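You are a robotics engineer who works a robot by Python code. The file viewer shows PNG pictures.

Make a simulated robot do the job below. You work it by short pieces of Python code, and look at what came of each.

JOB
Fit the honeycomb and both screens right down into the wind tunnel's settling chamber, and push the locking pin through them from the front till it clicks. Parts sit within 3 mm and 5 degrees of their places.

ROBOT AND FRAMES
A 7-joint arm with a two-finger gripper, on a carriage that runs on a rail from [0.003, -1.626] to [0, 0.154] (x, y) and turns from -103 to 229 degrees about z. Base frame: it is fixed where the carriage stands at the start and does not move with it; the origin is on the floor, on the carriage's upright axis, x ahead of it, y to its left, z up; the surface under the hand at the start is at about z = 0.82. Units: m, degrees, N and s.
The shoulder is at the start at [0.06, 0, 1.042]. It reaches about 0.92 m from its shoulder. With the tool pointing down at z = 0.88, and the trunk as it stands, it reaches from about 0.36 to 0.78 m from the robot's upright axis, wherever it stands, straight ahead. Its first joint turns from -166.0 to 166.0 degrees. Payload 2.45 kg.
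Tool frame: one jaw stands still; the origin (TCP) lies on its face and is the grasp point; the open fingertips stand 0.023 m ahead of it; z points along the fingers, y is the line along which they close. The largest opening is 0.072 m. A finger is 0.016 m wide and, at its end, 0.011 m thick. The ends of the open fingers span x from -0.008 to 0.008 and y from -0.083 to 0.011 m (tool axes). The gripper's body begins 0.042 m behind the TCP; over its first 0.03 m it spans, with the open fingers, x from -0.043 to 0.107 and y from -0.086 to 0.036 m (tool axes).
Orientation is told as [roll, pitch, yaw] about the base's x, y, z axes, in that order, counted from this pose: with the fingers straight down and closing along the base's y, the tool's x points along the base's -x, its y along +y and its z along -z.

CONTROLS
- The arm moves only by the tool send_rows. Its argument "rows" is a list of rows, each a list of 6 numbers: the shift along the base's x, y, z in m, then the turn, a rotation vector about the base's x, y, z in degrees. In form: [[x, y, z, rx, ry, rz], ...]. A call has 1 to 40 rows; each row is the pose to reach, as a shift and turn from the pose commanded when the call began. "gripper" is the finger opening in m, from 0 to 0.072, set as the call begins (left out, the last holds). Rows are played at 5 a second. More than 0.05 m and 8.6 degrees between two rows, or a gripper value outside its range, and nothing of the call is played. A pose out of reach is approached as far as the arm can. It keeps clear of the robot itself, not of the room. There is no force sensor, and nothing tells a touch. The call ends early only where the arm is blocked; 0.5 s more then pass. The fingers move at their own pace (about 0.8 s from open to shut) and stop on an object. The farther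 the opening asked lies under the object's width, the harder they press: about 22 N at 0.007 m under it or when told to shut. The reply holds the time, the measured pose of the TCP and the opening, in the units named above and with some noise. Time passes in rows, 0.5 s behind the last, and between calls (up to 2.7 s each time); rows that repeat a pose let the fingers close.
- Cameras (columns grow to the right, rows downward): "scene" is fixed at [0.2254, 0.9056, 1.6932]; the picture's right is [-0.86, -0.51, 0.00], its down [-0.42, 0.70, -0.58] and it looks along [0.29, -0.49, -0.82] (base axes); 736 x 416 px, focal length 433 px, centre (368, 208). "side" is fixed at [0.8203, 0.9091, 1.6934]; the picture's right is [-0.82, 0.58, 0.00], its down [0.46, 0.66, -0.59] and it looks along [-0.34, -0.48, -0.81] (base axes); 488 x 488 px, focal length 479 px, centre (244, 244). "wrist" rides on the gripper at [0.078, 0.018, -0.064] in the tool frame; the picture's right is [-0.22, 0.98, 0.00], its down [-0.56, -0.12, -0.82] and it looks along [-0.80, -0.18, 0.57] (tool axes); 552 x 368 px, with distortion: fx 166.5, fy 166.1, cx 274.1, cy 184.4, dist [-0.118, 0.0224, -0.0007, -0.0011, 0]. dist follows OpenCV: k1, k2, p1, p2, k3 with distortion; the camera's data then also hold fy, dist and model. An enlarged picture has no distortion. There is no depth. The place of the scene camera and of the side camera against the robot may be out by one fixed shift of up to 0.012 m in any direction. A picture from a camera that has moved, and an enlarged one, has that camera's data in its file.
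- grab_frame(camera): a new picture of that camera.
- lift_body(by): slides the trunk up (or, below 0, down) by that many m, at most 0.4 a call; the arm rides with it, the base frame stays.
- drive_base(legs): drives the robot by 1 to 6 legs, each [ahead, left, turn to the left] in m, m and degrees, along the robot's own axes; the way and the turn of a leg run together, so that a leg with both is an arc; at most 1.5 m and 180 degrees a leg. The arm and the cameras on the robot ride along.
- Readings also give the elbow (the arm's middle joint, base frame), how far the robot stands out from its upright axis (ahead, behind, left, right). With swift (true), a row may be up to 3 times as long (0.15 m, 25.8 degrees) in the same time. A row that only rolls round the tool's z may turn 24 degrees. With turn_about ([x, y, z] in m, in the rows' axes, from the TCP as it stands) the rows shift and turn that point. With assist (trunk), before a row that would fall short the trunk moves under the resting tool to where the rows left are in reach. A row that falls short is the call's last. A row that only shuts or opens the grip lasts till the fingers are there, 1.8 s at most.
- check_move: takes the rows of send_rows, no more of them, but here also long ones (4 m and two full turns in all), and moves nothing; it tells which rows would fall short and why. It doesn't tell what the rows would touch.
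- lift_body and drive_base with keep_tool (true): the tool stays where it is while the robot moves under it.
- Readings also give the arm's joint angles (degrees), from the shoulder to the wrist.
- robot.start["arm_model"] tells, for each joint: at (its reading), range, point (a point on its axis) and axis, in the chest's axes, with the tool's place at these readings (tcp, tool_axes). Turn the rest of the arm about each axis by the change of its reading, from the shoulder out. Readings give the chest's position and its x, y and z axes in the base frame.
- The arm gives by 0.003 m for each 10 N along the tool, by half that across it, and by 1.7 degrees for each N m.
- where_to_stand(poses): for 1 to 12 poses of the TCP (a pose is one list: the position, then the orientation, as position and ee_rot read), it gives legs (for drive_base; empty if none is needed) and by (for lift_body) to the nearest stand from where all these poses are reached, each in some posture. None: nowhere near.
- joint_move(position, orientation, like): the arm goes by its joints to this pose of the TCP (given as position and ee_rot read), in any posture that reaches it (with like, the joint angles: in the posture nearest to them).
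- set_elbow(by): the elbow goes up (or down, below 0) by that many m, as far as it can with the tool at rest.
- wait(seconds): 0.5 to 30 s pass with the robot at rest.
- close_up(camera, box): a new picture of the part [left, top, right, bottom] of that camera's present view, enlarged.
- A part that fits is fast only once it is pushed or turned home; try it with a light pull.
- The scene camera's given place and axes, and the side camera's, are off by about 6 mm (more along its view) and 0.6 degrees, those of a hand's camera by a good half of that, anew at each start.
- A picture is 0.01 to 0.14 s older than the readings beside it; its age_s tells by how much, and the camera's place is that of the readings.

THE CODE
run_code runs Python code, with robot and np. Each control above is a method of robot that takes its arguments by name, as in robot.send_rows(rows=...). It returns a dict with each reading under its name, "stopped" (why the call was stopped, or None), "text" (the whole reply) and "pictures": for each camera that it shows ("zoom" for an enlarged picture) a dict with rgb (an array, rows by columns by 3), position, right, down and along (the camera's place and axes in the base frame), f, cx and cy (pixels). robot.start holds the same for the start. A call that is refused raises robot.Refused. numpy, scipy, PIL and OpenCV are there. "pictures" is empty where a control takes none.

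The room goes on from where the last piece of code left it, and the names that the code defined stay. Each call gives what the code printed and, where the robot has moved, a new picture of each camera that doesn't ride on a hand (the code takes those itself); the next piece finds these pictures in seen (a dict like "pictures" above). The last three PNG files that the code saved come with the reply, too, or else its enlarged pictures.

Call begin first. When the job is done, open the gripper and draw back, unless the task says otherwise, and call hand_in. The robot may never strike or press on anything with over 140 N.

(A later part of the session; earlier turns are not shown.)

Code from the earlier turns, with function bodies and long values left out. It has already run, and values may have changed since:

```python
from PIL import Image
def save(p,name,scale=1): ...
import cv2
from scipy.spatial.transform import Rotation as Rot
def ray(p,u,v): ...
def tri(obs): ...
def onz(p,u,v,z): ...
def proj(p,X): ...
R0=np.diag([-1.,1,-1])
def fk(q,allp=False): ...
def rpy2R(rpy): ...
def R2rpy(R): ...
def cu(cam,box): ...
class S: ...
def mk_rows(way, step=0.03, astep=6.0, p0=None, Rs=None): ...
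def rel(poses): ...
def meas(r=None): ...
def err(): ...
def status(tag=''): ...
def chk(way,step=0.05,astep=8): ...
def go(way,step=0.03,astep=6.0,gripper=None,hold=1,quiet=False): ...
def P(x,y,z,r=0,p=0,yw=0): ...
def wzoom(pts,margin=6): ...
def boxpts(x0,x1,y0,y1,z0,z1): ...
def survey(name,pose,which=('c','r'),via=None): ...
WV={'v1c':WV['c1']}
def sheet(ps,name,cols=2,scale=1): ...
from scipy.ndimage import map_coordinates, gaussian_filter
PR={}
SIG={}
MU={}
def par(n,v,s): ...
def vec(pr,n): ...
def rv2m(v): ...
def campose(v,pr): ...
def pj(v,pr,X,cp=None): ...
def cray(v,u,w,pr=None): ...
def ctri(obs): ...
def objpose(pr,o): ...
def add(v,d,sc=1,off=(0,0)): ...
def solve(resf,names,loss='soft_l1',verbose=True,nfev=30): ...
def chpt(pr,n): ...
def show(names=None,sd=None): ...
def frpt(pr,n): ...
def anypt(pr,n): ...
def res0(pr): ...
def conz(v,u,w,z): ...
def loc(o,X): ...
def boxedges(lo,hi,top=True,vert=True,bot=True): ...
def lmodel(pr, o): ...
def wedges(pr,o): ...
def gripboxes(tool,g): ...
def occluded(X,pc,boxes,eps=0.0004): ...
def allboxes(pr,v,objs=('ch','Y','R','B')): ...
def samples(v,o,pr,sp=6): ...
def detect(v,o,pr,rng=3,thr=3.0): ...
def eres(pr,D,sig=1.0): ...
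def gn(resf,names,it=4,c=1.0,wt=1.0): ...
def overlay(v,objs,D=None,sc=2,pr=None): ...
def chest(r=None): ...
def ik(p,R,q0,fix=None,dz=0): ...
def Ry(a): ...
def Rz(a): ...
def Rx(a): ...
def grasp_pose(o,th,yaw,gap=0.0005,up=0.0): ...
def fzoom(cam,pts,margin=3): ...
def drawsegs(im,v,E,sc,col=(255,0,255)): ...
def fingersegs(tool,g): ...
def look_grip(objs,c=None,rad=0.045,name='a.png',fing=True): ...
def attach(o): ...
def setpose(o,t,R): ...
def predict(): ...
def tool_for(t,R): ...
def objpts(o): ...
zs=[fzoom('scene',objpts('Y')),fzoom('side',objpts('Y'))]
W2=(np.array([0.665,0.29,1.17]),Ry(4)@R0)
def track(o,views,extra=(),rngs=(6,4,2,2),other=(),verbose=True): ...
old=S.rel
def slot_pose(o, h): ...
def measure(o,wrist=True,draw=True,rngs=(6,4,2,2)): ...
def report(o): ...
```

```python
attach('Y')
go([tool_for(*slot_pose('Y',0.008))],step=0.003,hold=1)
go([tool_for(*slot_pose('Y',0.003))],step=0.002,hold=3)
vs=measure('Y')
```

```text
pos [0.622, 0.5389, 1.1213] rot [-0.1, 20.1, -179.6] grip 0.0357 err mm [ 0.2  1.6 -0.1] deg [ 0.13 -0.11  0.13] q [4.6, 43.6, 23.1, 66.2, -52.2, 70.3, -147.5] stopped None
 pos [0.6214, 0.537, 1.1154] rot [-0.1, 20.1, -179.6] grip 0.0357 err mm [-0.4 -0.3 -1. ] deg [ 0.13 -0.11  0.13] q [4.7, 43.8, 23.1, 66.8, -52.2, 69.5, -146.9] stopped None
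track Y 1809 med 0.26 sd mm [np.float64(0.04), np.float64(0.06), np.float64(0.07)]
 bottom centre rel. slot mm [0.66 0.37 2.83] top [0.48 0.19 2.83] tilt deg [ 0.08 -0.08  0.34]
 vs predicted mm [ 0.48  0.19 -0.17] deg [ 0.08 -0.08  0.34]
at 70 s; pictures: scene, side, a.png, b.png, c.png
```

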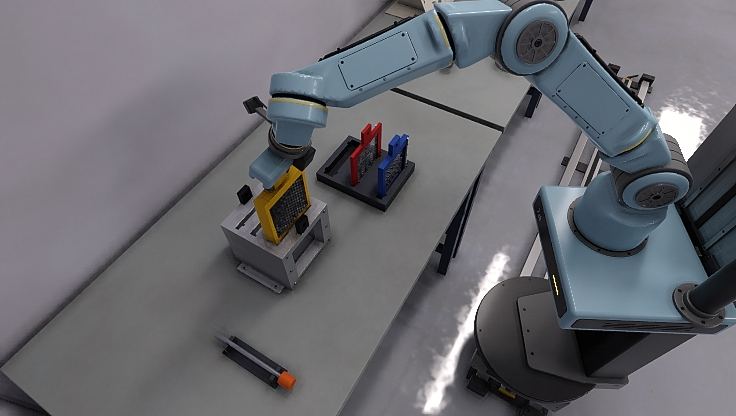

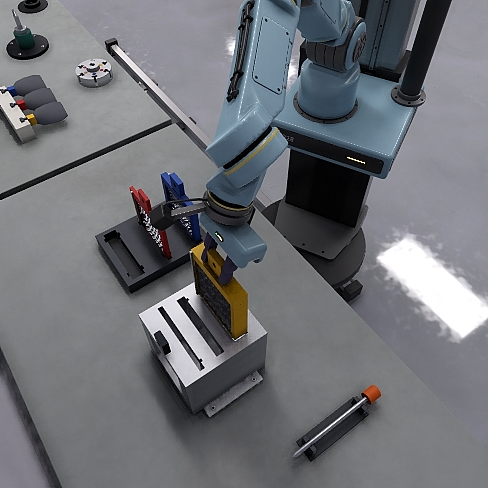

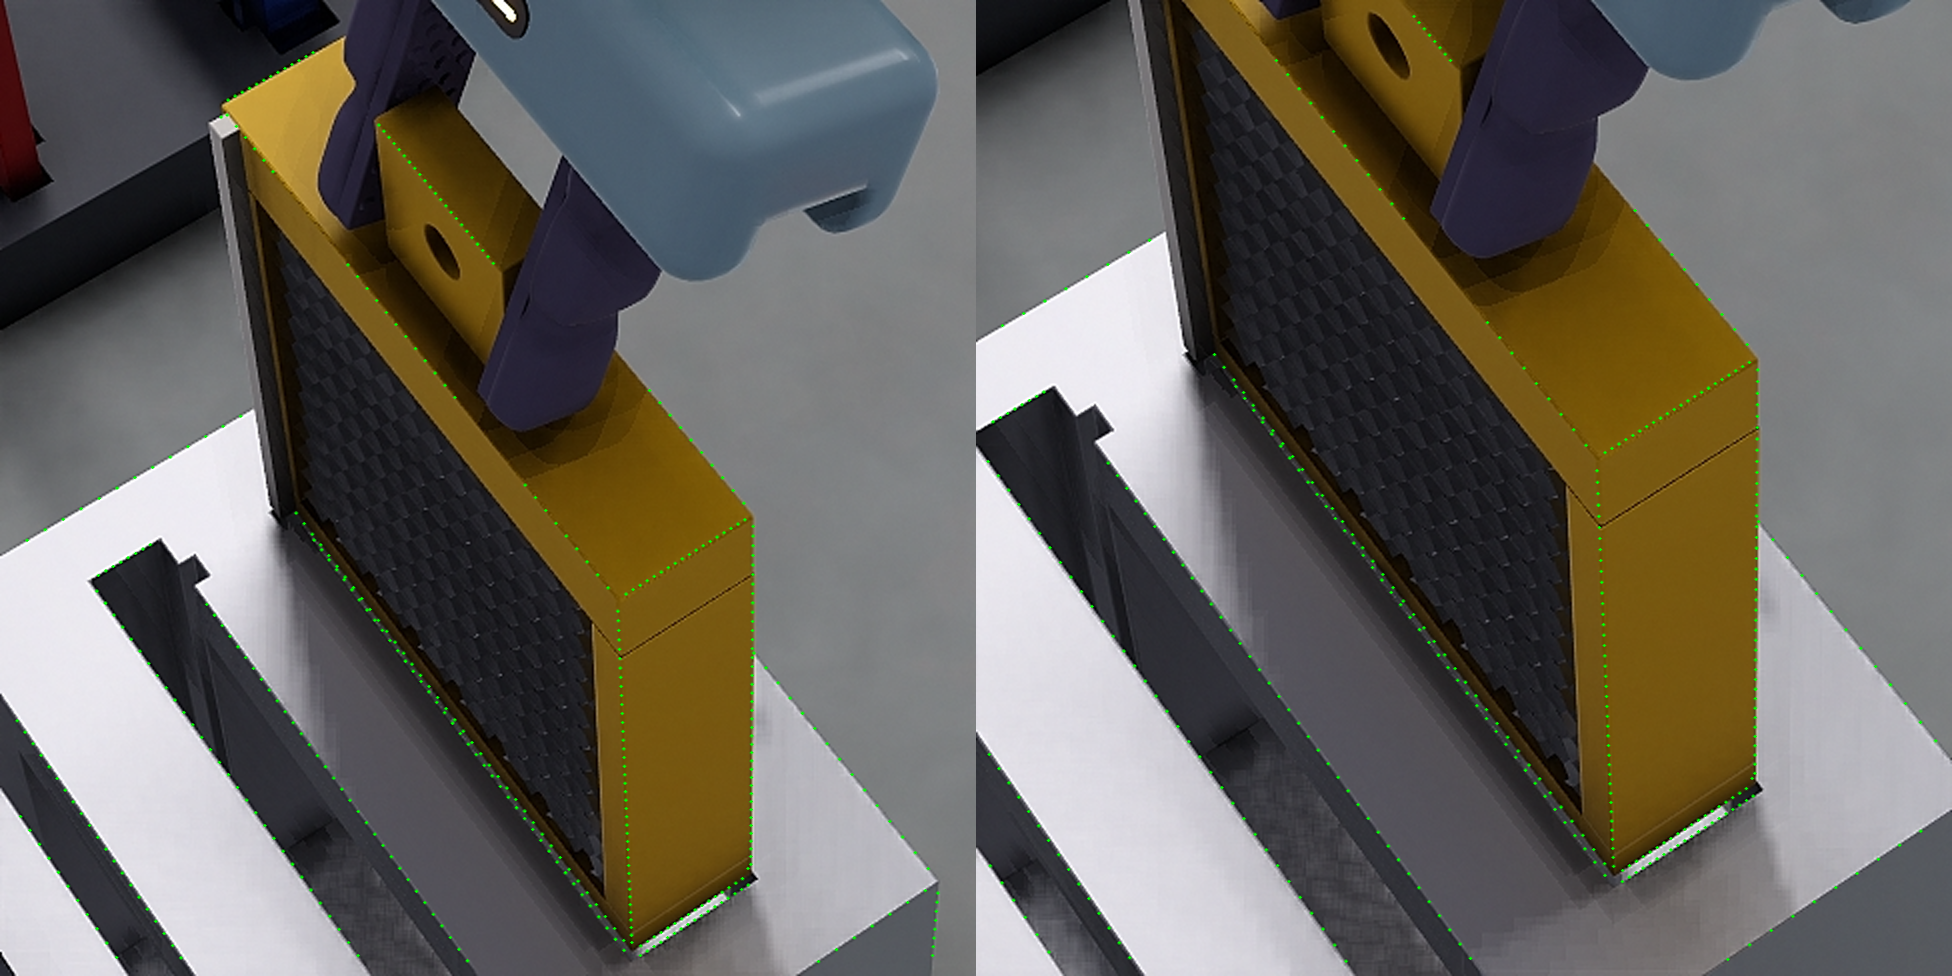

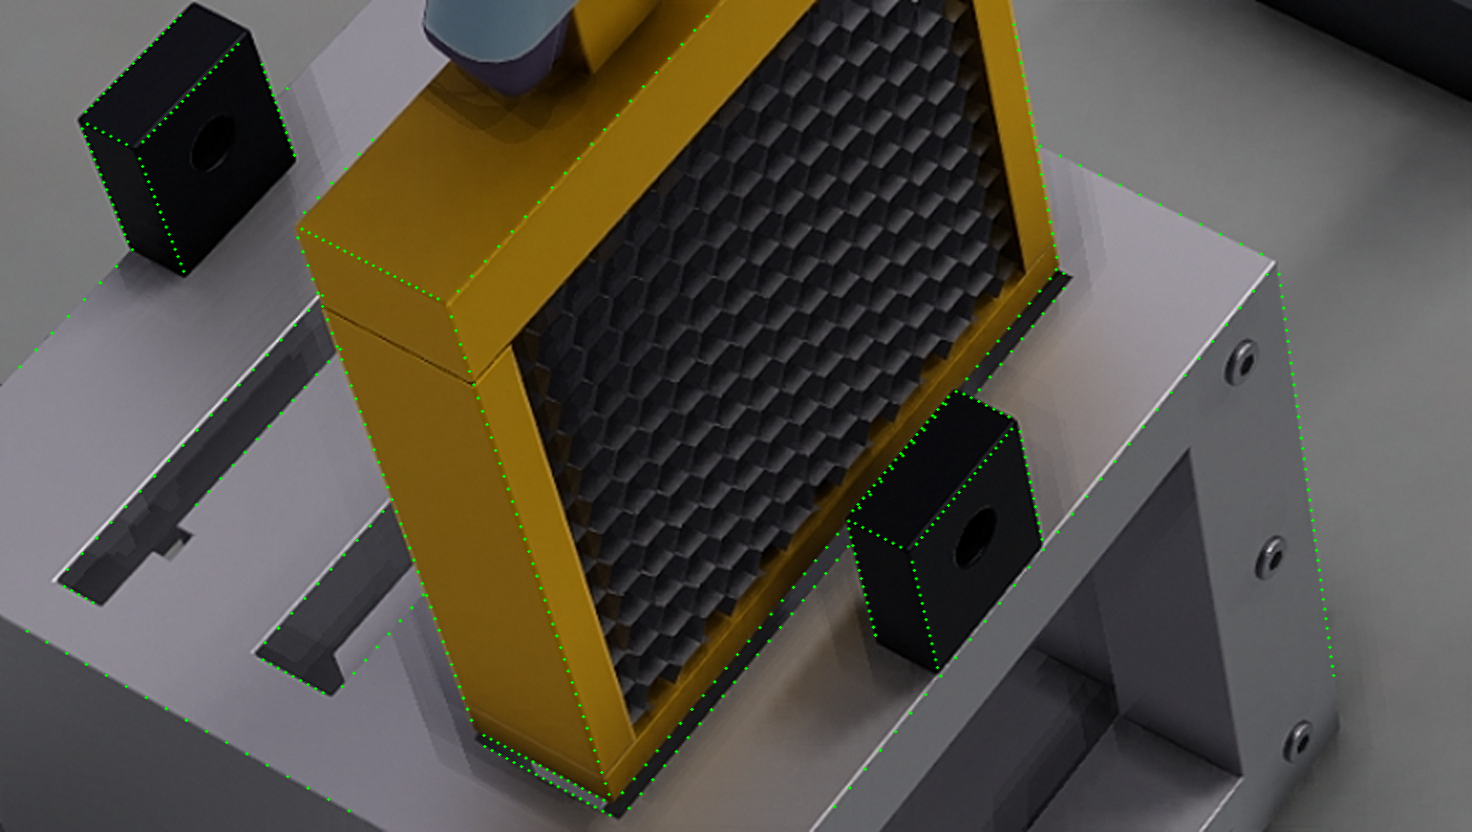

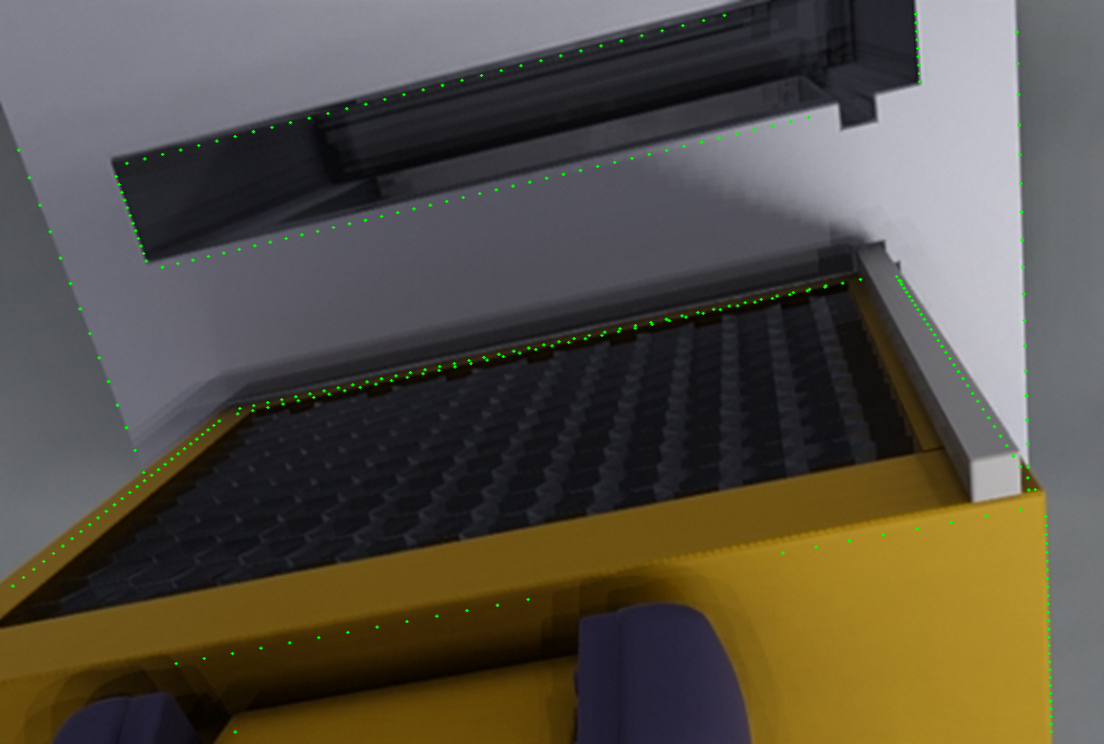

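```python
def align_wrist(z,objs):
    extra=[f'vx_{a}{i}' for a in 'tr' for i in range(3)];best=None
    for dx,dy,dz in [(0,0,0),(1,0,0),(-1,0,0),(0,1,0),(0,-1,0),(0,0,1),(0,0,-1)]:
        for i in range(3): par(f'vx_t{i}',0,0.001);par(f'vx_r{i}',0,0.003)
        PR['vx_t0']=dx*0.0012;PR['vx_t1']=dy*0.0012;PR['vx_t2']=dz*0.0012
        for rng in (6,3,2):
            D=[d for o in objs for d in [detect(z,o,PR,rng)] if d and len(d['ii'])];gn(lambda pr:eres(pr,D,0.5*max(1,rng/3)),extra,it=1,wt=0.15)
        r_=eres(PR,D);scv=np.exp(-0.5*(r_/0.5)**2).sum()
        if best is None or scv>best[0]: best=(scv,{n:PR[n] for n in extra})
    PR.update(best[1]);return extra
def measure(o,wrist=True,draw=True,rngs=(6,4,2,2),pred=True):
    if pred: predict()
    pts=objpts(o);ct=PR['ch_t2']
    pts=pts.copy();pts[:,2]=np.maximum(pts[:,2],ct)
    t,_=objpose(PR,o);low=pts.copy();low[:,2]=np.where(low[:,2]<t[2]-0.005,ct,np.minimum(low[:,2],ct+0.05))
    low=np.vstack([low,low+[0.012,0.008,0],low-[0.012,0.008,0]])
    vs=[fzoom('scene',pts),fzoom('side',pts),fzoom('scene',low,1),fzoom('side',low,1)]
    p0=objpose(PR,o)
    track(o,vs,rngs=rngs,verbose=False);report(o)
    if wrist:
        tt,_=objpose(PR,'ch');z,w=wzoom(np.vstack([boxpts(t[0]-0.04,t[0]+0.04,tt[1]-0.08,tt[1]+0.08,ct,ct+0.01)]),2);z['grip']=S.last['grip_width'];z['id']='vx';vs.append(z)
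        extra=align_wrist(z,[o,'ch'])
        track(o,vs,extra,rngs=(2,2),other=['ch']);report(o)
    t,R=objpose(PR,o);print(' vs predicted mm',((t-p0[0])*1000).round(2),'deg',np.degrees(Rot.from_matrix(R@p0[1].T).as_rotvec()).round(2))
    if draw:
        sheet([overlay(vs[1],[o,'ch']),overlay(vs[3],[o,'ch'])],'a.png');save({'rgb':overlay(vs[2],[o,'ch'])},'b.png')
        if wrist: save({'rgb':overlay(vs[4],[o,'ch'])},'c.png')
    return vs
S.last=robot.wait(seconds=1.0);status()
vs=measure('Y',draw=False);save({'rgb':overlay(vs[4],['Y','ch'])},'c.png')
```

```text
pos [0.6214, 0.537, 1.1155] rot [-0.1, 20.1, -179.6] grip 0.0357 err mm [-0.4 -0.3 -0.9] deg [ 0.13 -0.11  0.13] q [4.7, 43.8, 23.1, 66.8, -52.2, 69.5, -146.9] stopped None
 bottom centre rel. slot mm [0.65 0.37 2.82] top [0.49 0.18 2.82] tilt deg [ 0.09 -0.07  0.34]
track Y 1925 med 0.25 sd mm [np.float64(0.04), np.float64(0.06), np.float64(0.07)]
 bottom centre rel. slot mm [0.67 0.35 2.83] top [0.49 0.18 2.83] tilt deg [ 0.08 -0.08  0.35]
 vs predicted mm [ 0.49  0.18 -0.17] deg [ 0.08 -0.08  0.35]
at 71 s; pictures: scene, side, c.png
```

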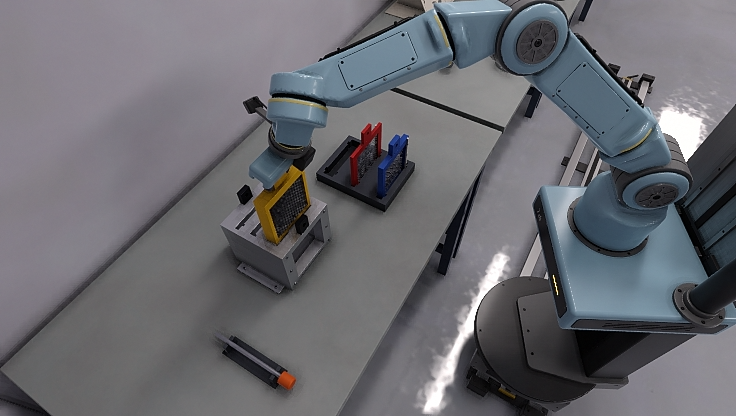

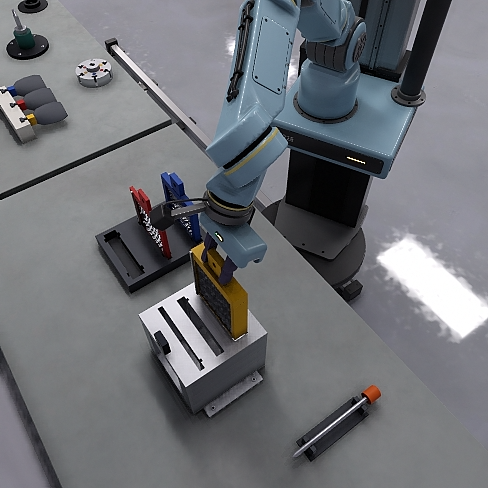

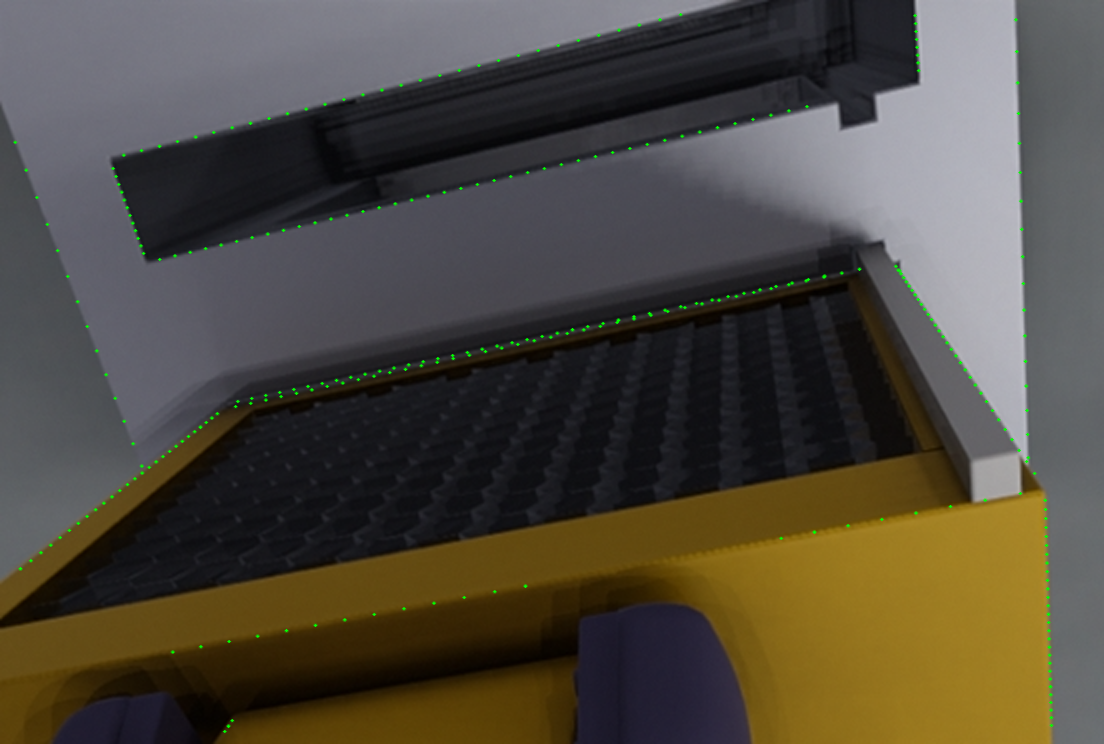

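```python
def offs(o):
    t,R=objpose(PR,o);ts,Rs=slot_pose(o,0);H=PR[o+'H'];tc,Rc=objpose(PR,'ch')
    return (t+R@[0,0,-H]-(ts+Rs@[0,0,-H]))@Rc*1000,np.degrees(Rot.from_matrix(R@Rs.T).as_rotvec())
def servo(o,h,n=4,gain=0.8):
    for k in range(n):
        old=S.rel;attach(o)
        dr=Rot.from_matrix(S.rel[1]@old[1].T).as_rotvec()
        S.rel=(old[0]+gain*(S.rel[0]-old[0]),rv2m(dr*gain)@old[1])
        go([tool_for(*slot_pose(o,h))],step=0.002,hold=3)
        vs=measure(o,wrist=False,draw=False,rngs=(4,2,2))
        b,a=offs(o)
        if abs(b[0])+abs(a[2])*1.15<0.25 and abs(b[1])<0.2: break
    return vs
vs=servo('Y',0.0015)
```

```text
pos [0.6205, 0.537, 1.1154] rot [0.0, 20.1, 179.8] grip 0.0357 err mm [-0.8 -0.2  0.4] deg [ 0.09 -0.17 -0.23] q [4.6, 43.7, 22.9, 67.0, -52.2, 69.5, -146.3] stopped None
 bottom centre rel. slot mm [ 0.08 -0.13  1.9 ] top [-0.05 -0.23  1.9 ] tilt deg [ 0.05 -0.06 -0.17]
 vs predicted mm [-0.05 -0.23  0.4 ] deg [ 0.05 -0.06 -0.17]
 pos [0.6206, 0.5371, 1.1149] rot [0.0, 20.1, 179.8] grip 0.0357 err mm [-0.8 -0.3  0.2] deg [ 0.13 -0.22 -0.36] q [4.6, 43.8, 22.9, 67.0, -52.2, 69.4, -146.3] stopped None
 bottom centre rel. slot mm [ 0.16 -0.11  1.35] top [ 0.06 -0.18  1.35] tilt deg [ 0.03 -0.05 -0.16]
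 vs predicted mm [ 0.06 -0.18 -0.15] deg [ 0.03 -0.05 -0.16]
 pos [0.6209, 0.537, 1.115] rot [0.0, 20.1, -179.6] grip 0.0357 err mm [-0.5 -0.6  0.1] deg [ 0.16 -0.26  0.11] q [4.8, 43.8, 23.1, 67.0, -52.2, 69.3, -146.8] stopped None
 bottom centre rel. slot mm [ 0.14 -0.17  1.33] top [ 0.11 -0.16  1.33] tilt deg [-0.   -0.01  0.35]
 vs predicted mm [ 0.11 -0.16 -0.17] deg [-0.   -0.01  0.35]
 pos [0.6215, 0.5356, 1.1142] rot [0.1, 20.2, 179.9] grip 0.0357 err mm [ 0.2 -2.1 -0.8] deg [ 0.06 -0.37 -0.15] q [4.6, 43.9, 22.8, 66.9, -52.3, 69.5, -146.4] stopped None
 bottom centre rel. slot mm [ 0.46 -0.17  1.07] top [ 0.42 -0.06  1.07] tilt deg [-0.05 -0.02 -0.16]
 vs predicted mm [ 0.42 -0.06 -0.43] deg [-0.05 -0.02 -0.16]
at 74 s; pictures: scene, side, 169_zoom.png, 170_zoom.png, 171_zoom.png
```

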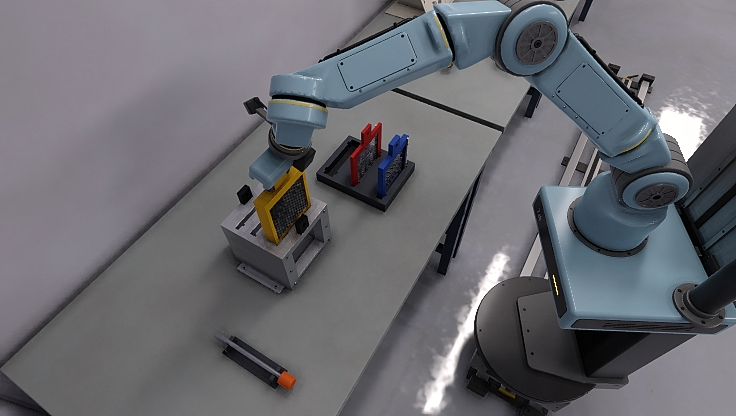

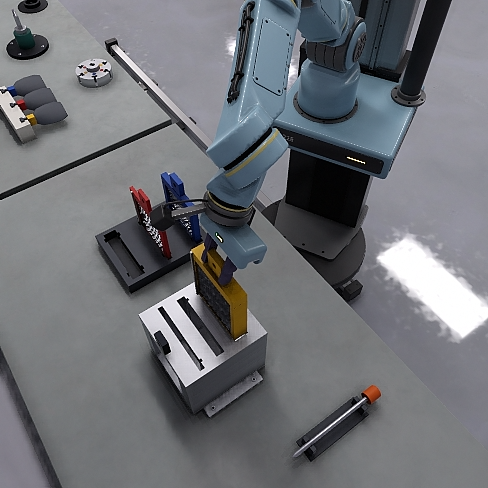

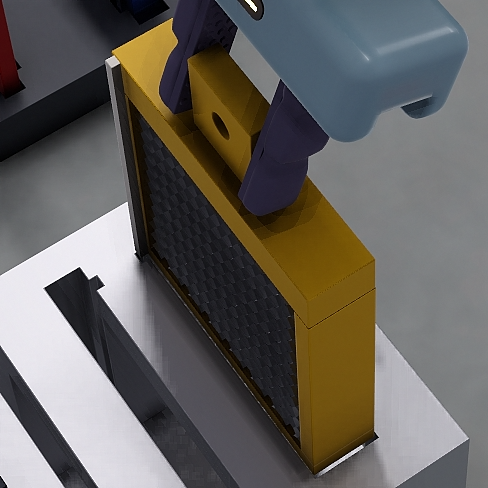

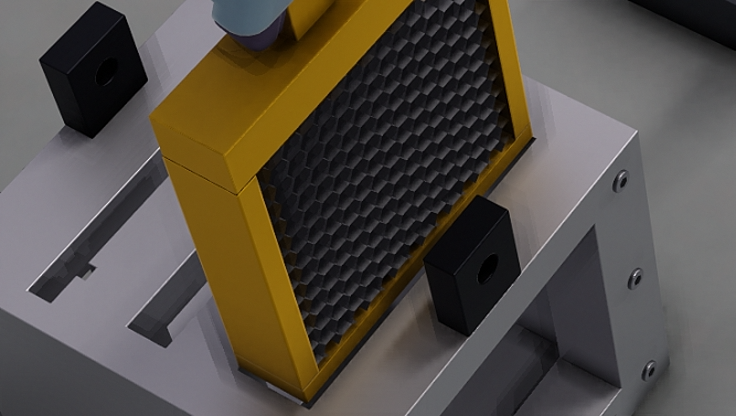

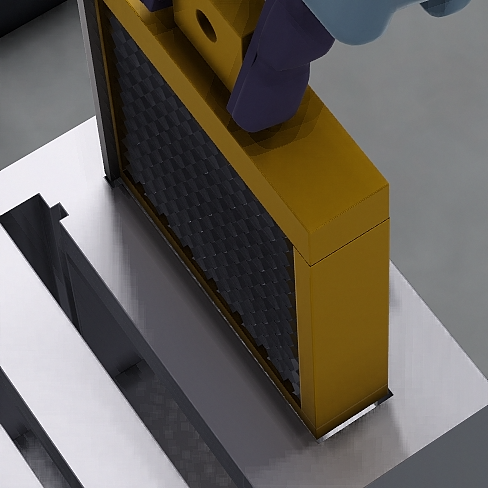

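```python
def nudge(dx=0,dy=0,dz=0,step=0.001,hold=3,quiet=True): return go([(S.p+np.array([dx,dy,dz])/1000,S.R)],step=step,hold=hold,quiet=quiet)
def quick(o,draw=False): 
    vs=measure(o,wrist=False,draw=draw,rngs=(6,4,2,2));save({'rgb':overlay(vs[3],[o,'ch'])},'a.png');return vs
nudge(-0.35,0.1,0);vs=quick('Y');b,a=offs('Y')
if abs(b[0])+abs(a[2])*1.02<0.5 and abs(b[1])<0.35:
    nudge(0,0,-4,quiet=False);vs=quick('Y')
```

```text
bottom centre rel. slot mm [-0.93  0.22  1.41] top [-0.92  0.28  1.41] tilt deg [-0.02  0.01 -0.17]
 vs predicted mm [-0.57  0.17 -0.09] deg [-0.02  0.01 -0.17]
at 75 s; pictures: scene, side, a.png
```

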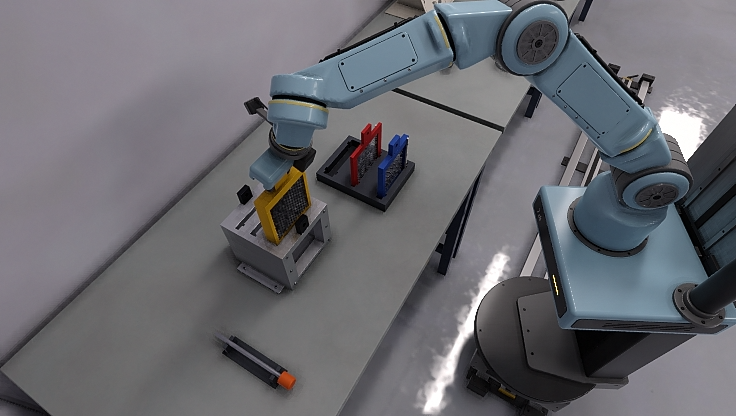

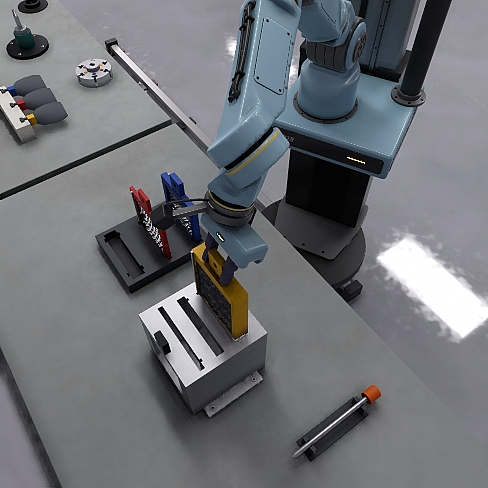

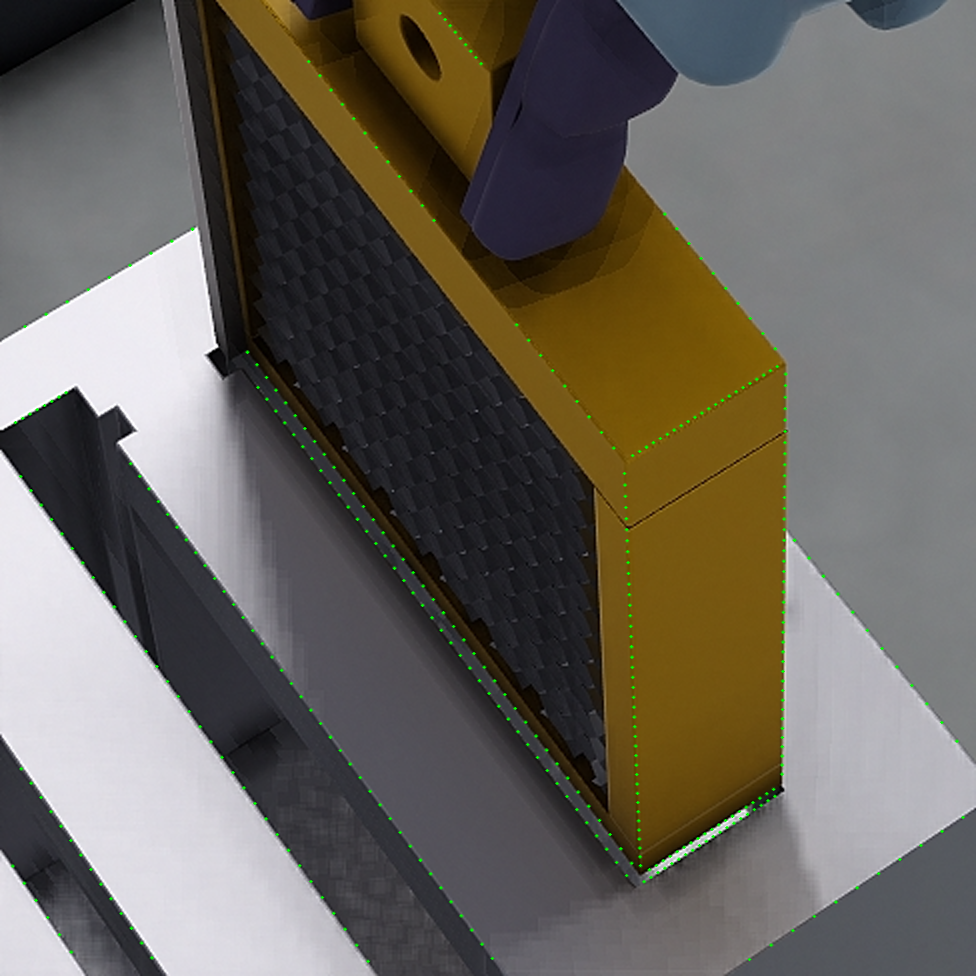

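```python
def enter(o,n=8,tolx=0.48,toly=0.35,down=4.0):
    L=PR[o+'L']*1000*np.pi/180
    for k in range(n):
        b,a=offs(o)
        if abs(b[0])+abs(a[2])*L<tolx and abs(b[1])<toly:
            print('down');nudge(0,0,-(down+b[2]-1.4),quiet=False);quick(o);return True
        if abs(a[2])>0.3: go([(S.p-np.array([b[0],b[1],0])*0.0004,Rz(-a[2]*0.5)@S.R)],hold=3,quiet=True)
        else: nudge(-0.45*b[0],-0.45*b[1],0)
        quick(o)
    return False
print(enter('Y'))
```

```text
bottom centre rel. slot mm [ 0.65 -0.11  1.22] top [ 0.64 -0.03  1.22] tilt deg [-0.04 -0.   -0.17]
 vs predicted mm [ 0.57 -0.03 -0.28] deg [-0.04 -0.   -0.17]
 bottom centre rel. slot mm [ 0.61 -0.03  1.18] top [0.6  0.02 1.18] tilt deg [-0.03 -0.01 -0.18]
 vs predicted mm [ 0.82 -0.02 -0.32] deg [-0.03 -0.01 -0.18]
 bottom centre rel. slot mm [-0.09 -0.6   1.69] top [-0.14 -0.51  1.69] tilt deg [-0.04 -0.02 -0.17]
 vs predicted mm [ 0.36 -0.58  0.19] deg [-0.04 -0.02 -0.17]
 bottom centre rel. slot mm [-0.5   0.32  1.24] top [-0.53  0.4   1.24] tilt deg [-0.03 -0.02 -0.18]
 vs predicted mm [-0.08  0.06 -0.26] deg [-0.03 -0.02 -0.18]
 bottom centre rel. slot mm [-0.53  0.35  1.26] top [-0.56  0.43  1.26] tilt deg [-0.04 -0.01 -0.18]
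 vs predicted mm [-0.32  0.24 -0.24] deg [-0.04 -0.01 -0.18]
 bottom centre rel. slot mm [-0.52  0.33  1.27] top [-0.55  0.44  1.27] tilt deg [-0.05 -0.01 -0.17]
 vs predicted mm [-0.56  0.4  -0.23] deg [-0.05 -0.01 -0.17]
 bottom centre rel. slot mm [ 0.17 -0.48  1.95] top [ 0.1  -0.4   1.95] tilt deg [-0.03 -0.03 -0.18]
 vs predicted mm [-0.14 -0.29  0.45] deg [-0.03 -0.03 -0.18]
 bottom centre rel. slot mm [-0.2   0.41  1.51] top [-0.26  0.49  1.51] tilt deg [-0.03 -0.03 -0.19]
 vs predicted mm [-0.43  0.39  0.01] deg [-0.03 -0.03 -0.19]
False
at 83 s; pictures: scene, side, a.png
```

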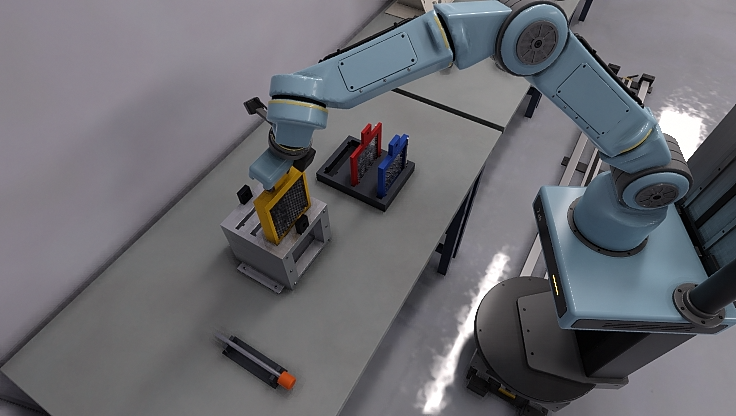

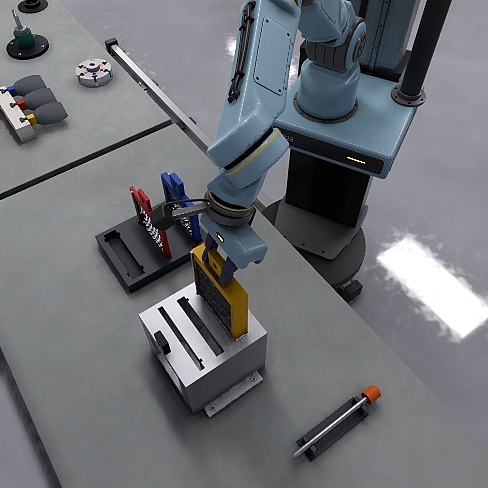

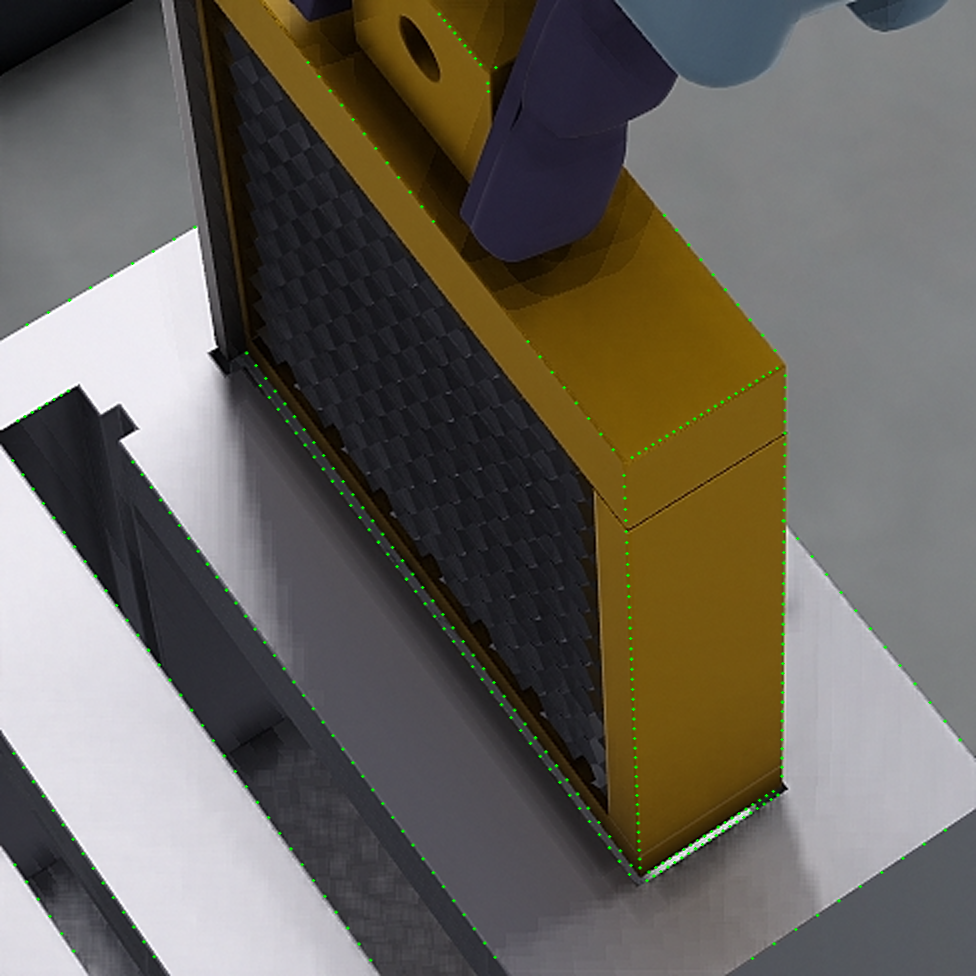

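```python
def enter(o,n=5,tolx=0.45,toly=0.35,down=4.0,first=True,gain=0.9):
    L=PR[o+'L']*1000*np.pi/180
    for k in range(n):
        b,a=offs(o)
        if not(first and k==0) and abs(b[0])+abs(a[2])*L<tolx and abs(b[1])<toly:
            print('down');nudge(0,0,-(down+b[2]-1.4),quiet=False);quick(o);return True
        if first and k==0: b=np.array([0,0,b[2]]);a=np.zeros(3)
        pt=S.p-np.array([b[0]*gain,b[1]*gain,b[2]-1.8])/1000;R=Rz(-a[2]*0.8)@S.R
        go([(S.p+[0,0,0.006],S.R),(pt+[0,0,0.014],R)],step=0.004,hold=1,quiet=True)
        go([(pt,R)],step=0.002,hold=2,quiet=True)
        quick(o)
    return False
print(enter('Y'))
```

```text
bottom centre rel. slot mm [-0.11  0.1   1.47] top [-0.17  0.18  1.47] tilt deg [-0.04 -0.03 -0.18]
 vs predicted mm [-0.33  0.09 -0.32] deg [-0.04 -0.03 -0.18]
down
 pos [0.6213, 0.5365, 1.1104] rot [0.1, 20.2, 179.9] grip 0.0357 err mm [-0.1 -1.3 -0.8] deg [ 0.06 -0.37 -0.15] q [4.5, 44.0, 22.7, 67.3, -52.1, 68.9, -146.0] stopped None
 bottom centre rel. slot mm [ 0.07  0.17 -2.57] top [ 0.12  0.24 -2.57] tilt deg [-0.03  0.02 -0.16]
 vs predicted mm [-0.03  0.14 -0.29] deg [-0.03  0.02 -0.16]
True
at 87 s; pictures: scene, side, a.png
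```

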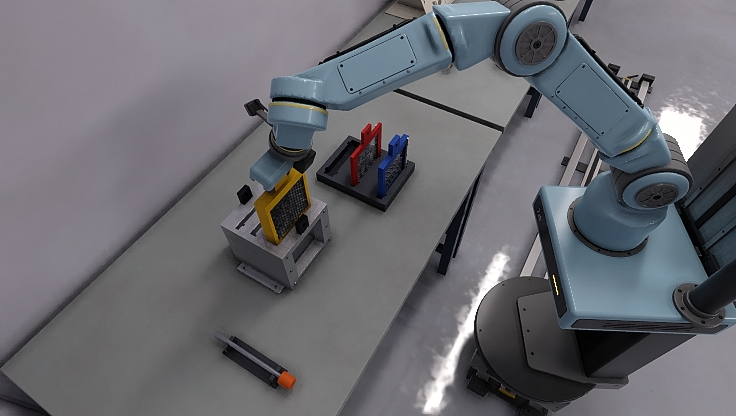

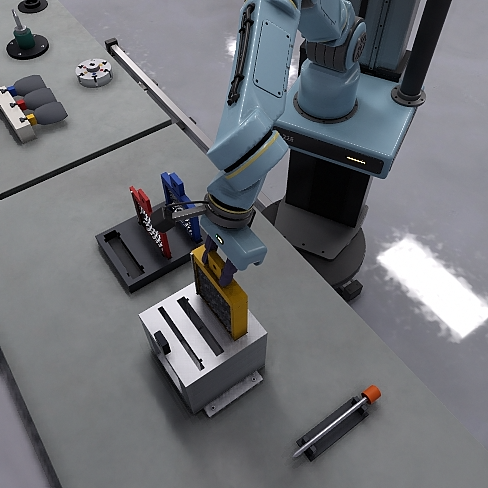

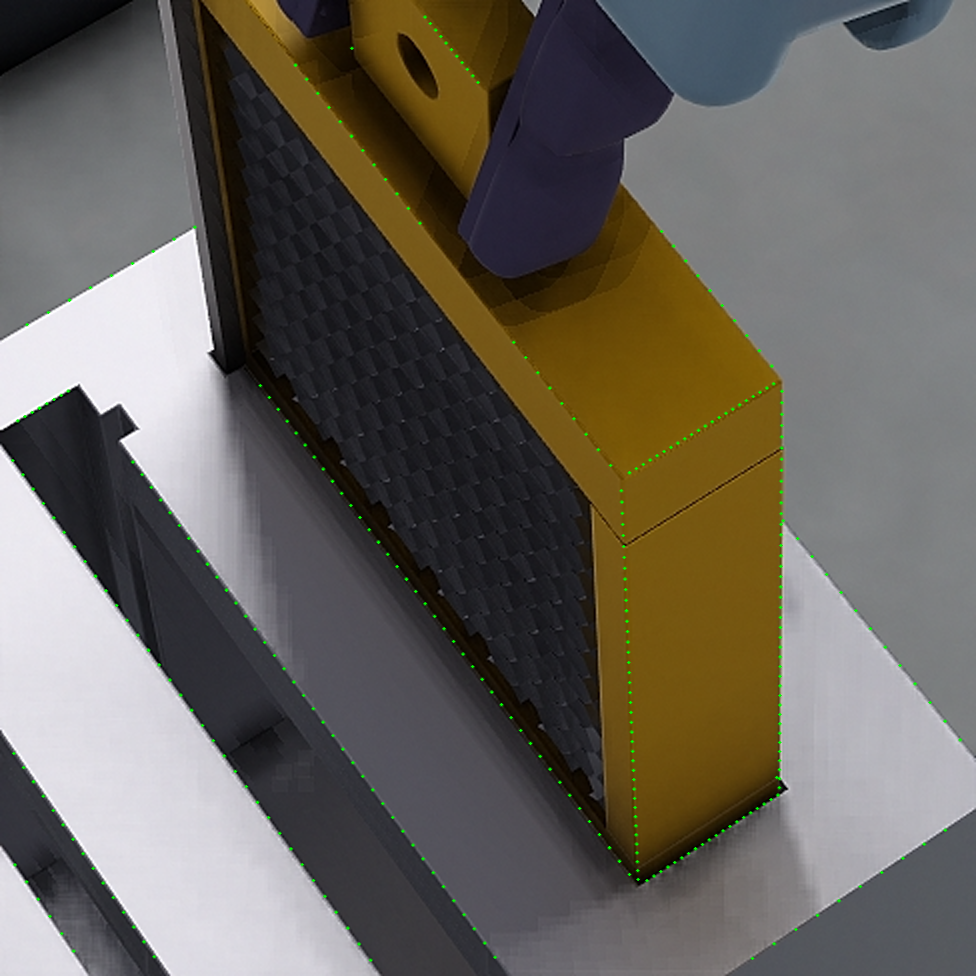

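```python
def lower(o,steps,step=0.003):
    for d in steps:
        nudge(0,0,-d,step=step,hold=2,quiet=False);vs=quick(o)
        b,a=offs(o);pb=(S.p+S.R@S.rel[0]-objpose(PR,o)[0])*1000
        if abs(pb[2])>1.5 or np.abs(pb[:2]).max()>1.3: print('lagging',pb);return False
    return True
lower('Y',[6,15,25,25,20,15])
```

```text
pos [0.6214, 0.5376, 1.1047] rot [0.2, 20.0, 179.9] grip 0.0357 err mm [-0.  -0.2 -0.5] deg [-0.04 -0.17 -0.18] q [4.5, 44.3, 22.6, 67.8, -52.1, 68.1, -145.3] stopped None
 bottom centre rel. slot mm [ 0.11  0.33 -8.62] top [ 0.24  0.42 -8.63] tilt deg [-0.04  0.06 -0.12]
 vs predicted mm [ 0.08  0.32 -0.34] deg [-0.04  0.06 -0.12]
 pos [0.62, 0.537, 1.0896] rot [0.1, 20.1, 180.0] grip 0.026 err mm [-1.4 -0.8 -0.6] deg [ 0.06 -0.27 -0.05] q [4.6, 44.8, 22.5, 69.5, -52.1, 65.7, -143.4] stopped None
 bottom centre rel. slot mm [  1.94  -0.53 -23.95] top [  0.23   1.33 -23.97] tilt deg [-0.85 -0.78  0.61]
 vs predicted mm [ 0.08  1.24 -0.69] deg [-0.85 -0.78  0.61]
 pos [0.621, 0.5372, 1.0643] rot [0.1, 20.1, 180.0] grip 0.026 err mm [-0.4 -0.6 -0.9] deg [ 0.06 -0.27 -0.05] q [4.6, 46.2, 22.0, 71.4, -52.3, 62.1, -140.6] stopped None
 bottom centre rel. slot mm [  0.33  -0.64 -46.48] top [  0.18  -0.01 -46.48] tilt deg [-0.29 -0.07 -0.7 ]
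 vs predicted mm [ 0.05 -0.09  1.8 ] deg [-0.29 -0.07 -0.7 ]
lagging [-0.0532  0.0907 -1.7992]
at 92 s; pictures: scene, side, a.png
```

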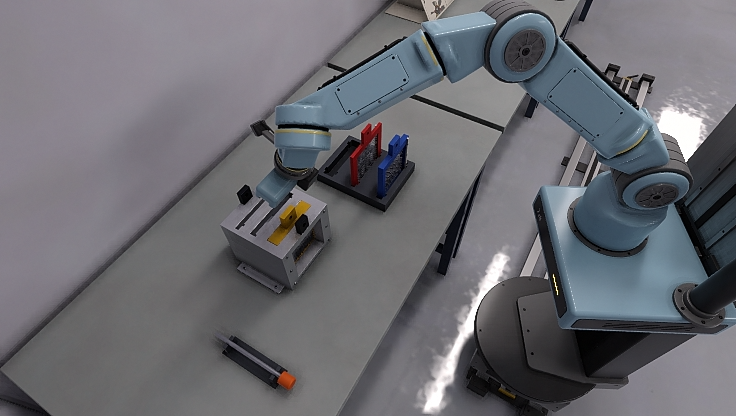

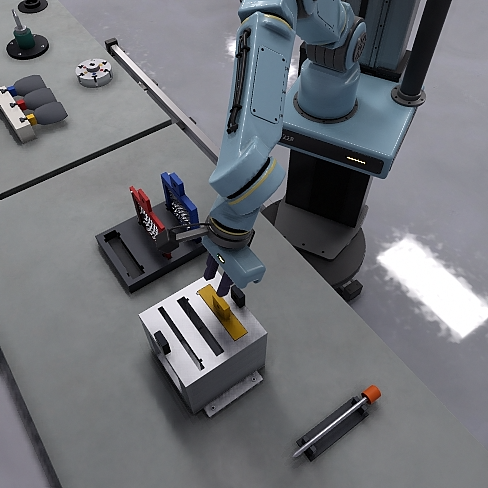

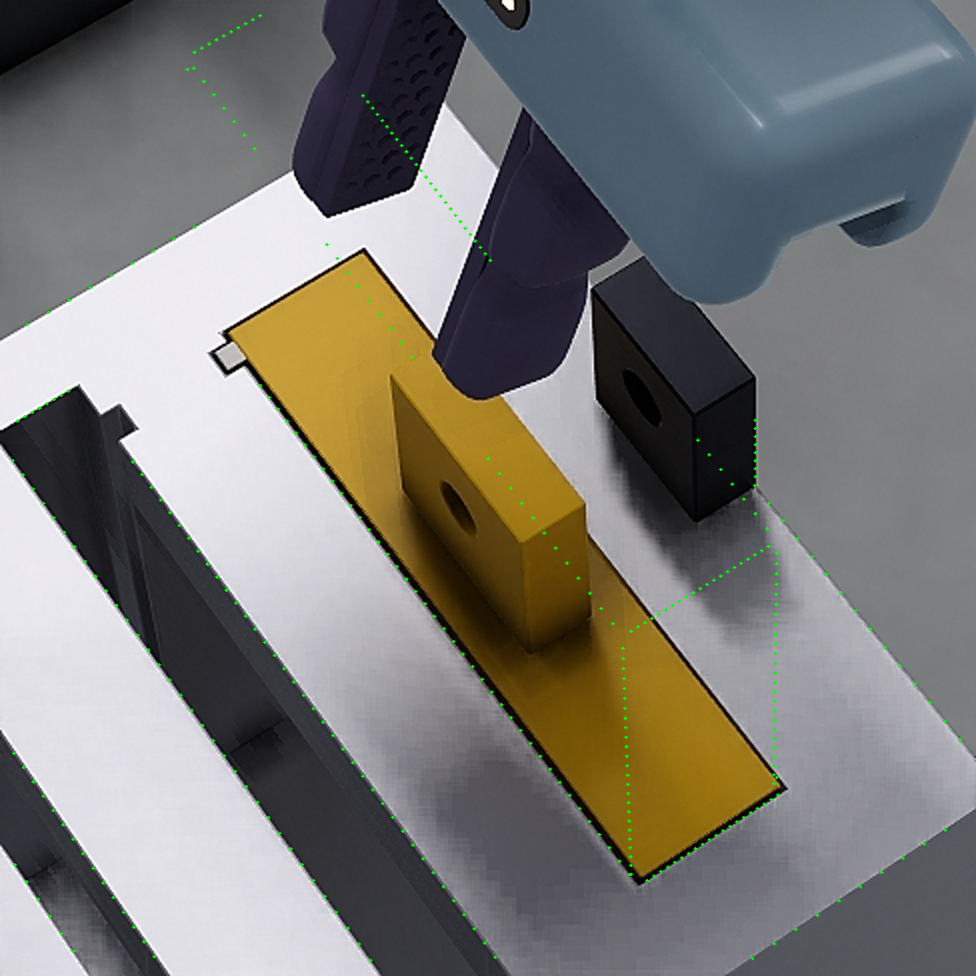

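```python
import os,glob
print(S.last['text'])
setpose('Y',*slot_pose('Y',-PR['YH']))
vs=measure('Y',pred=False,draw=False)
fs=sorted(glob.glob('*_zoom.png'),key=lambda s:int(s.split('_')[0]));print(fs[-24:])
ims=[np.array(Image.open(f).convert('RGB')) for f in fs[-17:-5]]
sheet([im for im in ims if im.shape[1]==488],'a.png',3)
sheet([overlay(vs[3],['Y','ch']),overlay(vs[4],['Y','ch'])],'b.png');save(fzoom('scene',boxpts(0.583,0.743,0.476,0.632,0.83,0.99)),'c.png',2)
```

```text
t: 92.1
position: [0.621, 0.5372, 1.0643]
ee_rot: [0.1, 20.1, 180.0]
grip_width: 0.026
joint angles: [4.6, 46.2, 22.0, 71.4, -52.3, 62.1, -140.6]
elbow: [0.3394, 0.3201, 1.3362]
joints allow a turn about the tool's z of: [360.0, -30.0]
trunk travel left (down, up): [-0.565, 0.025]
robot x, y, heading: [-0.0009, 0.1492, 28.4]
stands out: [0.792, 1.045, 0.252, 1.81]
chest position: [0.0001, 0.1508, 1.0801]
chest axes: [[0.8809, 0.4734, 0.0], [-0.4734, 0.8809, 0.0], [0.0, 0.0, 1.0]]
 bottom centre rel. slot mm [  -0.84   -1.64 -125.13] top [  -0.42   -0.39 -125.13] tilt deg [-0.57  0.19  0.16]
track Y 1856 med 0.37 sd mm [np.float64(0.03), np.float64(0.04), np.float64(0.05)]
 bottom centre rel. slot mm [  -0.84   -1.66 -125.14] top [  -0.42   -0.41 -125.15] tilt deg [-0.57  0.19  0.17]
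 vs predicted mm [-0.42 -0.41  0.14] deg [-0.57  0.19  0.17]
[]
Traceback (most recent call last):
  File "code33", line 8, in <module>
    sheet([im for im in ims if im.shape[1]==488],'a.png',3)
    ~~~~~^^^^^^^^^^^^^^^^^^^^^^^^^^^^^^^^^^^^^^^^^^^^^^^^^^
  File "code10", line 16, in sheet
    h,w=ps[0].shape[:2]; rows=(len(ps)+cols-1)//cols
        ~~^^^
IndexError: list index out of range
at 92 s; pictures: 250_zoom.png, 251_zoom.png, 253_zoom.png
```

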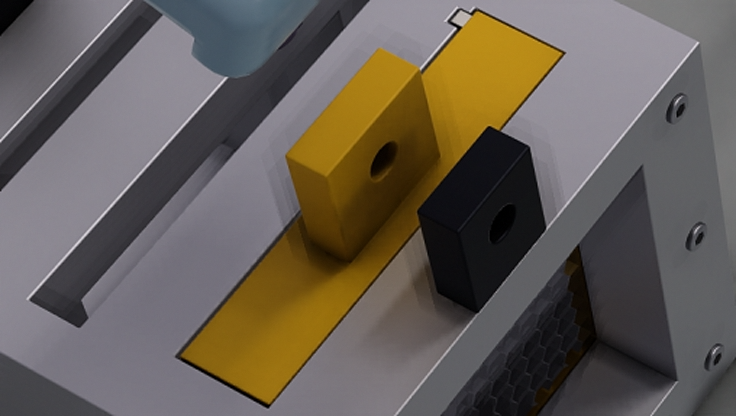

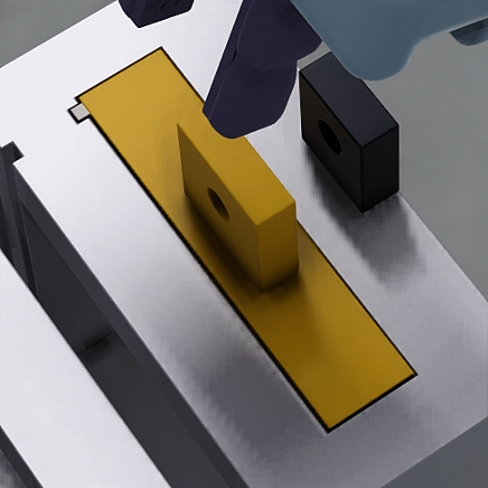

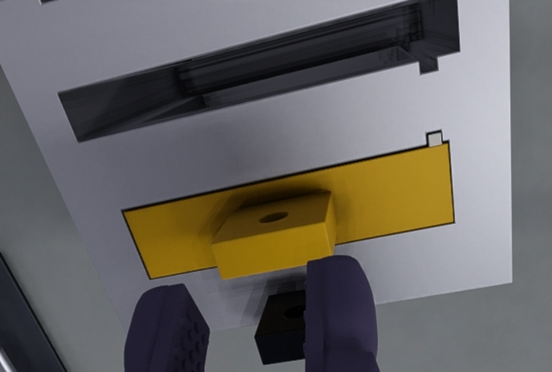

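```python
def rectify(v,x,yr=(-0.02,0.02),zr=(0,0.04),res=0.0001,o='ch'):
    t,R=objpose(PR,o);ys=np.arange(yr[1],yr[0],-res)-res/2;zs_=np.arange(zr[1],zr[0],-res)-res/2
    Y,Z=np.meshgrid(ys,zs_);X=np.stack([np.full(Y.size,x),Y.ravel(),Z.ravel()],1)@R.T+t
    uv=pj(v,PR,X)-0.5
    im=np.stack([map_coordinates(v['rgb'][...,c].astype(float),[uv[:,1],uv[:,0]],order=3,mode='nearest') for c in range(3)],-1).reshape(len(zs_),len(ys),3)
    return im
def rect_show(v,x,gain=None,**kw):
    im=rectify(v,x,**kw);g=gain or 200/np.percentile(im[100:300,100:300],90)
    im=np.clip(im*g,0,255).astype(np.uint8).copy()
    for k in range(0,401,50):
        cv2.line(im,(k,0),(k,8),(0,255,0),1);cv2.line(im,(0,k),(8,k),(0,255,0),1)
    cv2.line(im,(200,0),(200,400),(0,255,0),1);cv2.line(im,(0,220),(400,220),(0,255,0),1)
    return im
pts=boxpts(0.583,0.64,0.535,0.572,0.96,0.998)
za=fzoom('scene',pts,1);zb=fzoom('side',pts,1);zc=fzoom('scene',boxpts(0.73,0.743,0.535,0.572,0.96,0.998),1);zd=fzoom('side',boxpts(0.73,0.743,0.535,0.572,0.96,0.998),1)
sheet([rect_show(za,-0.080),rect_show(za,-0.046),rect_show(zc,0.068),rect_show(WV['v1c'],-0.080),rect_show(zb,-0.068),rect_show(zb,-0.034),rect_show(zd,0.080),rect_show(WV['v5c'],-0.080)],'a.png',4)
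```

```text
at 92 s; pictures: a.png
```

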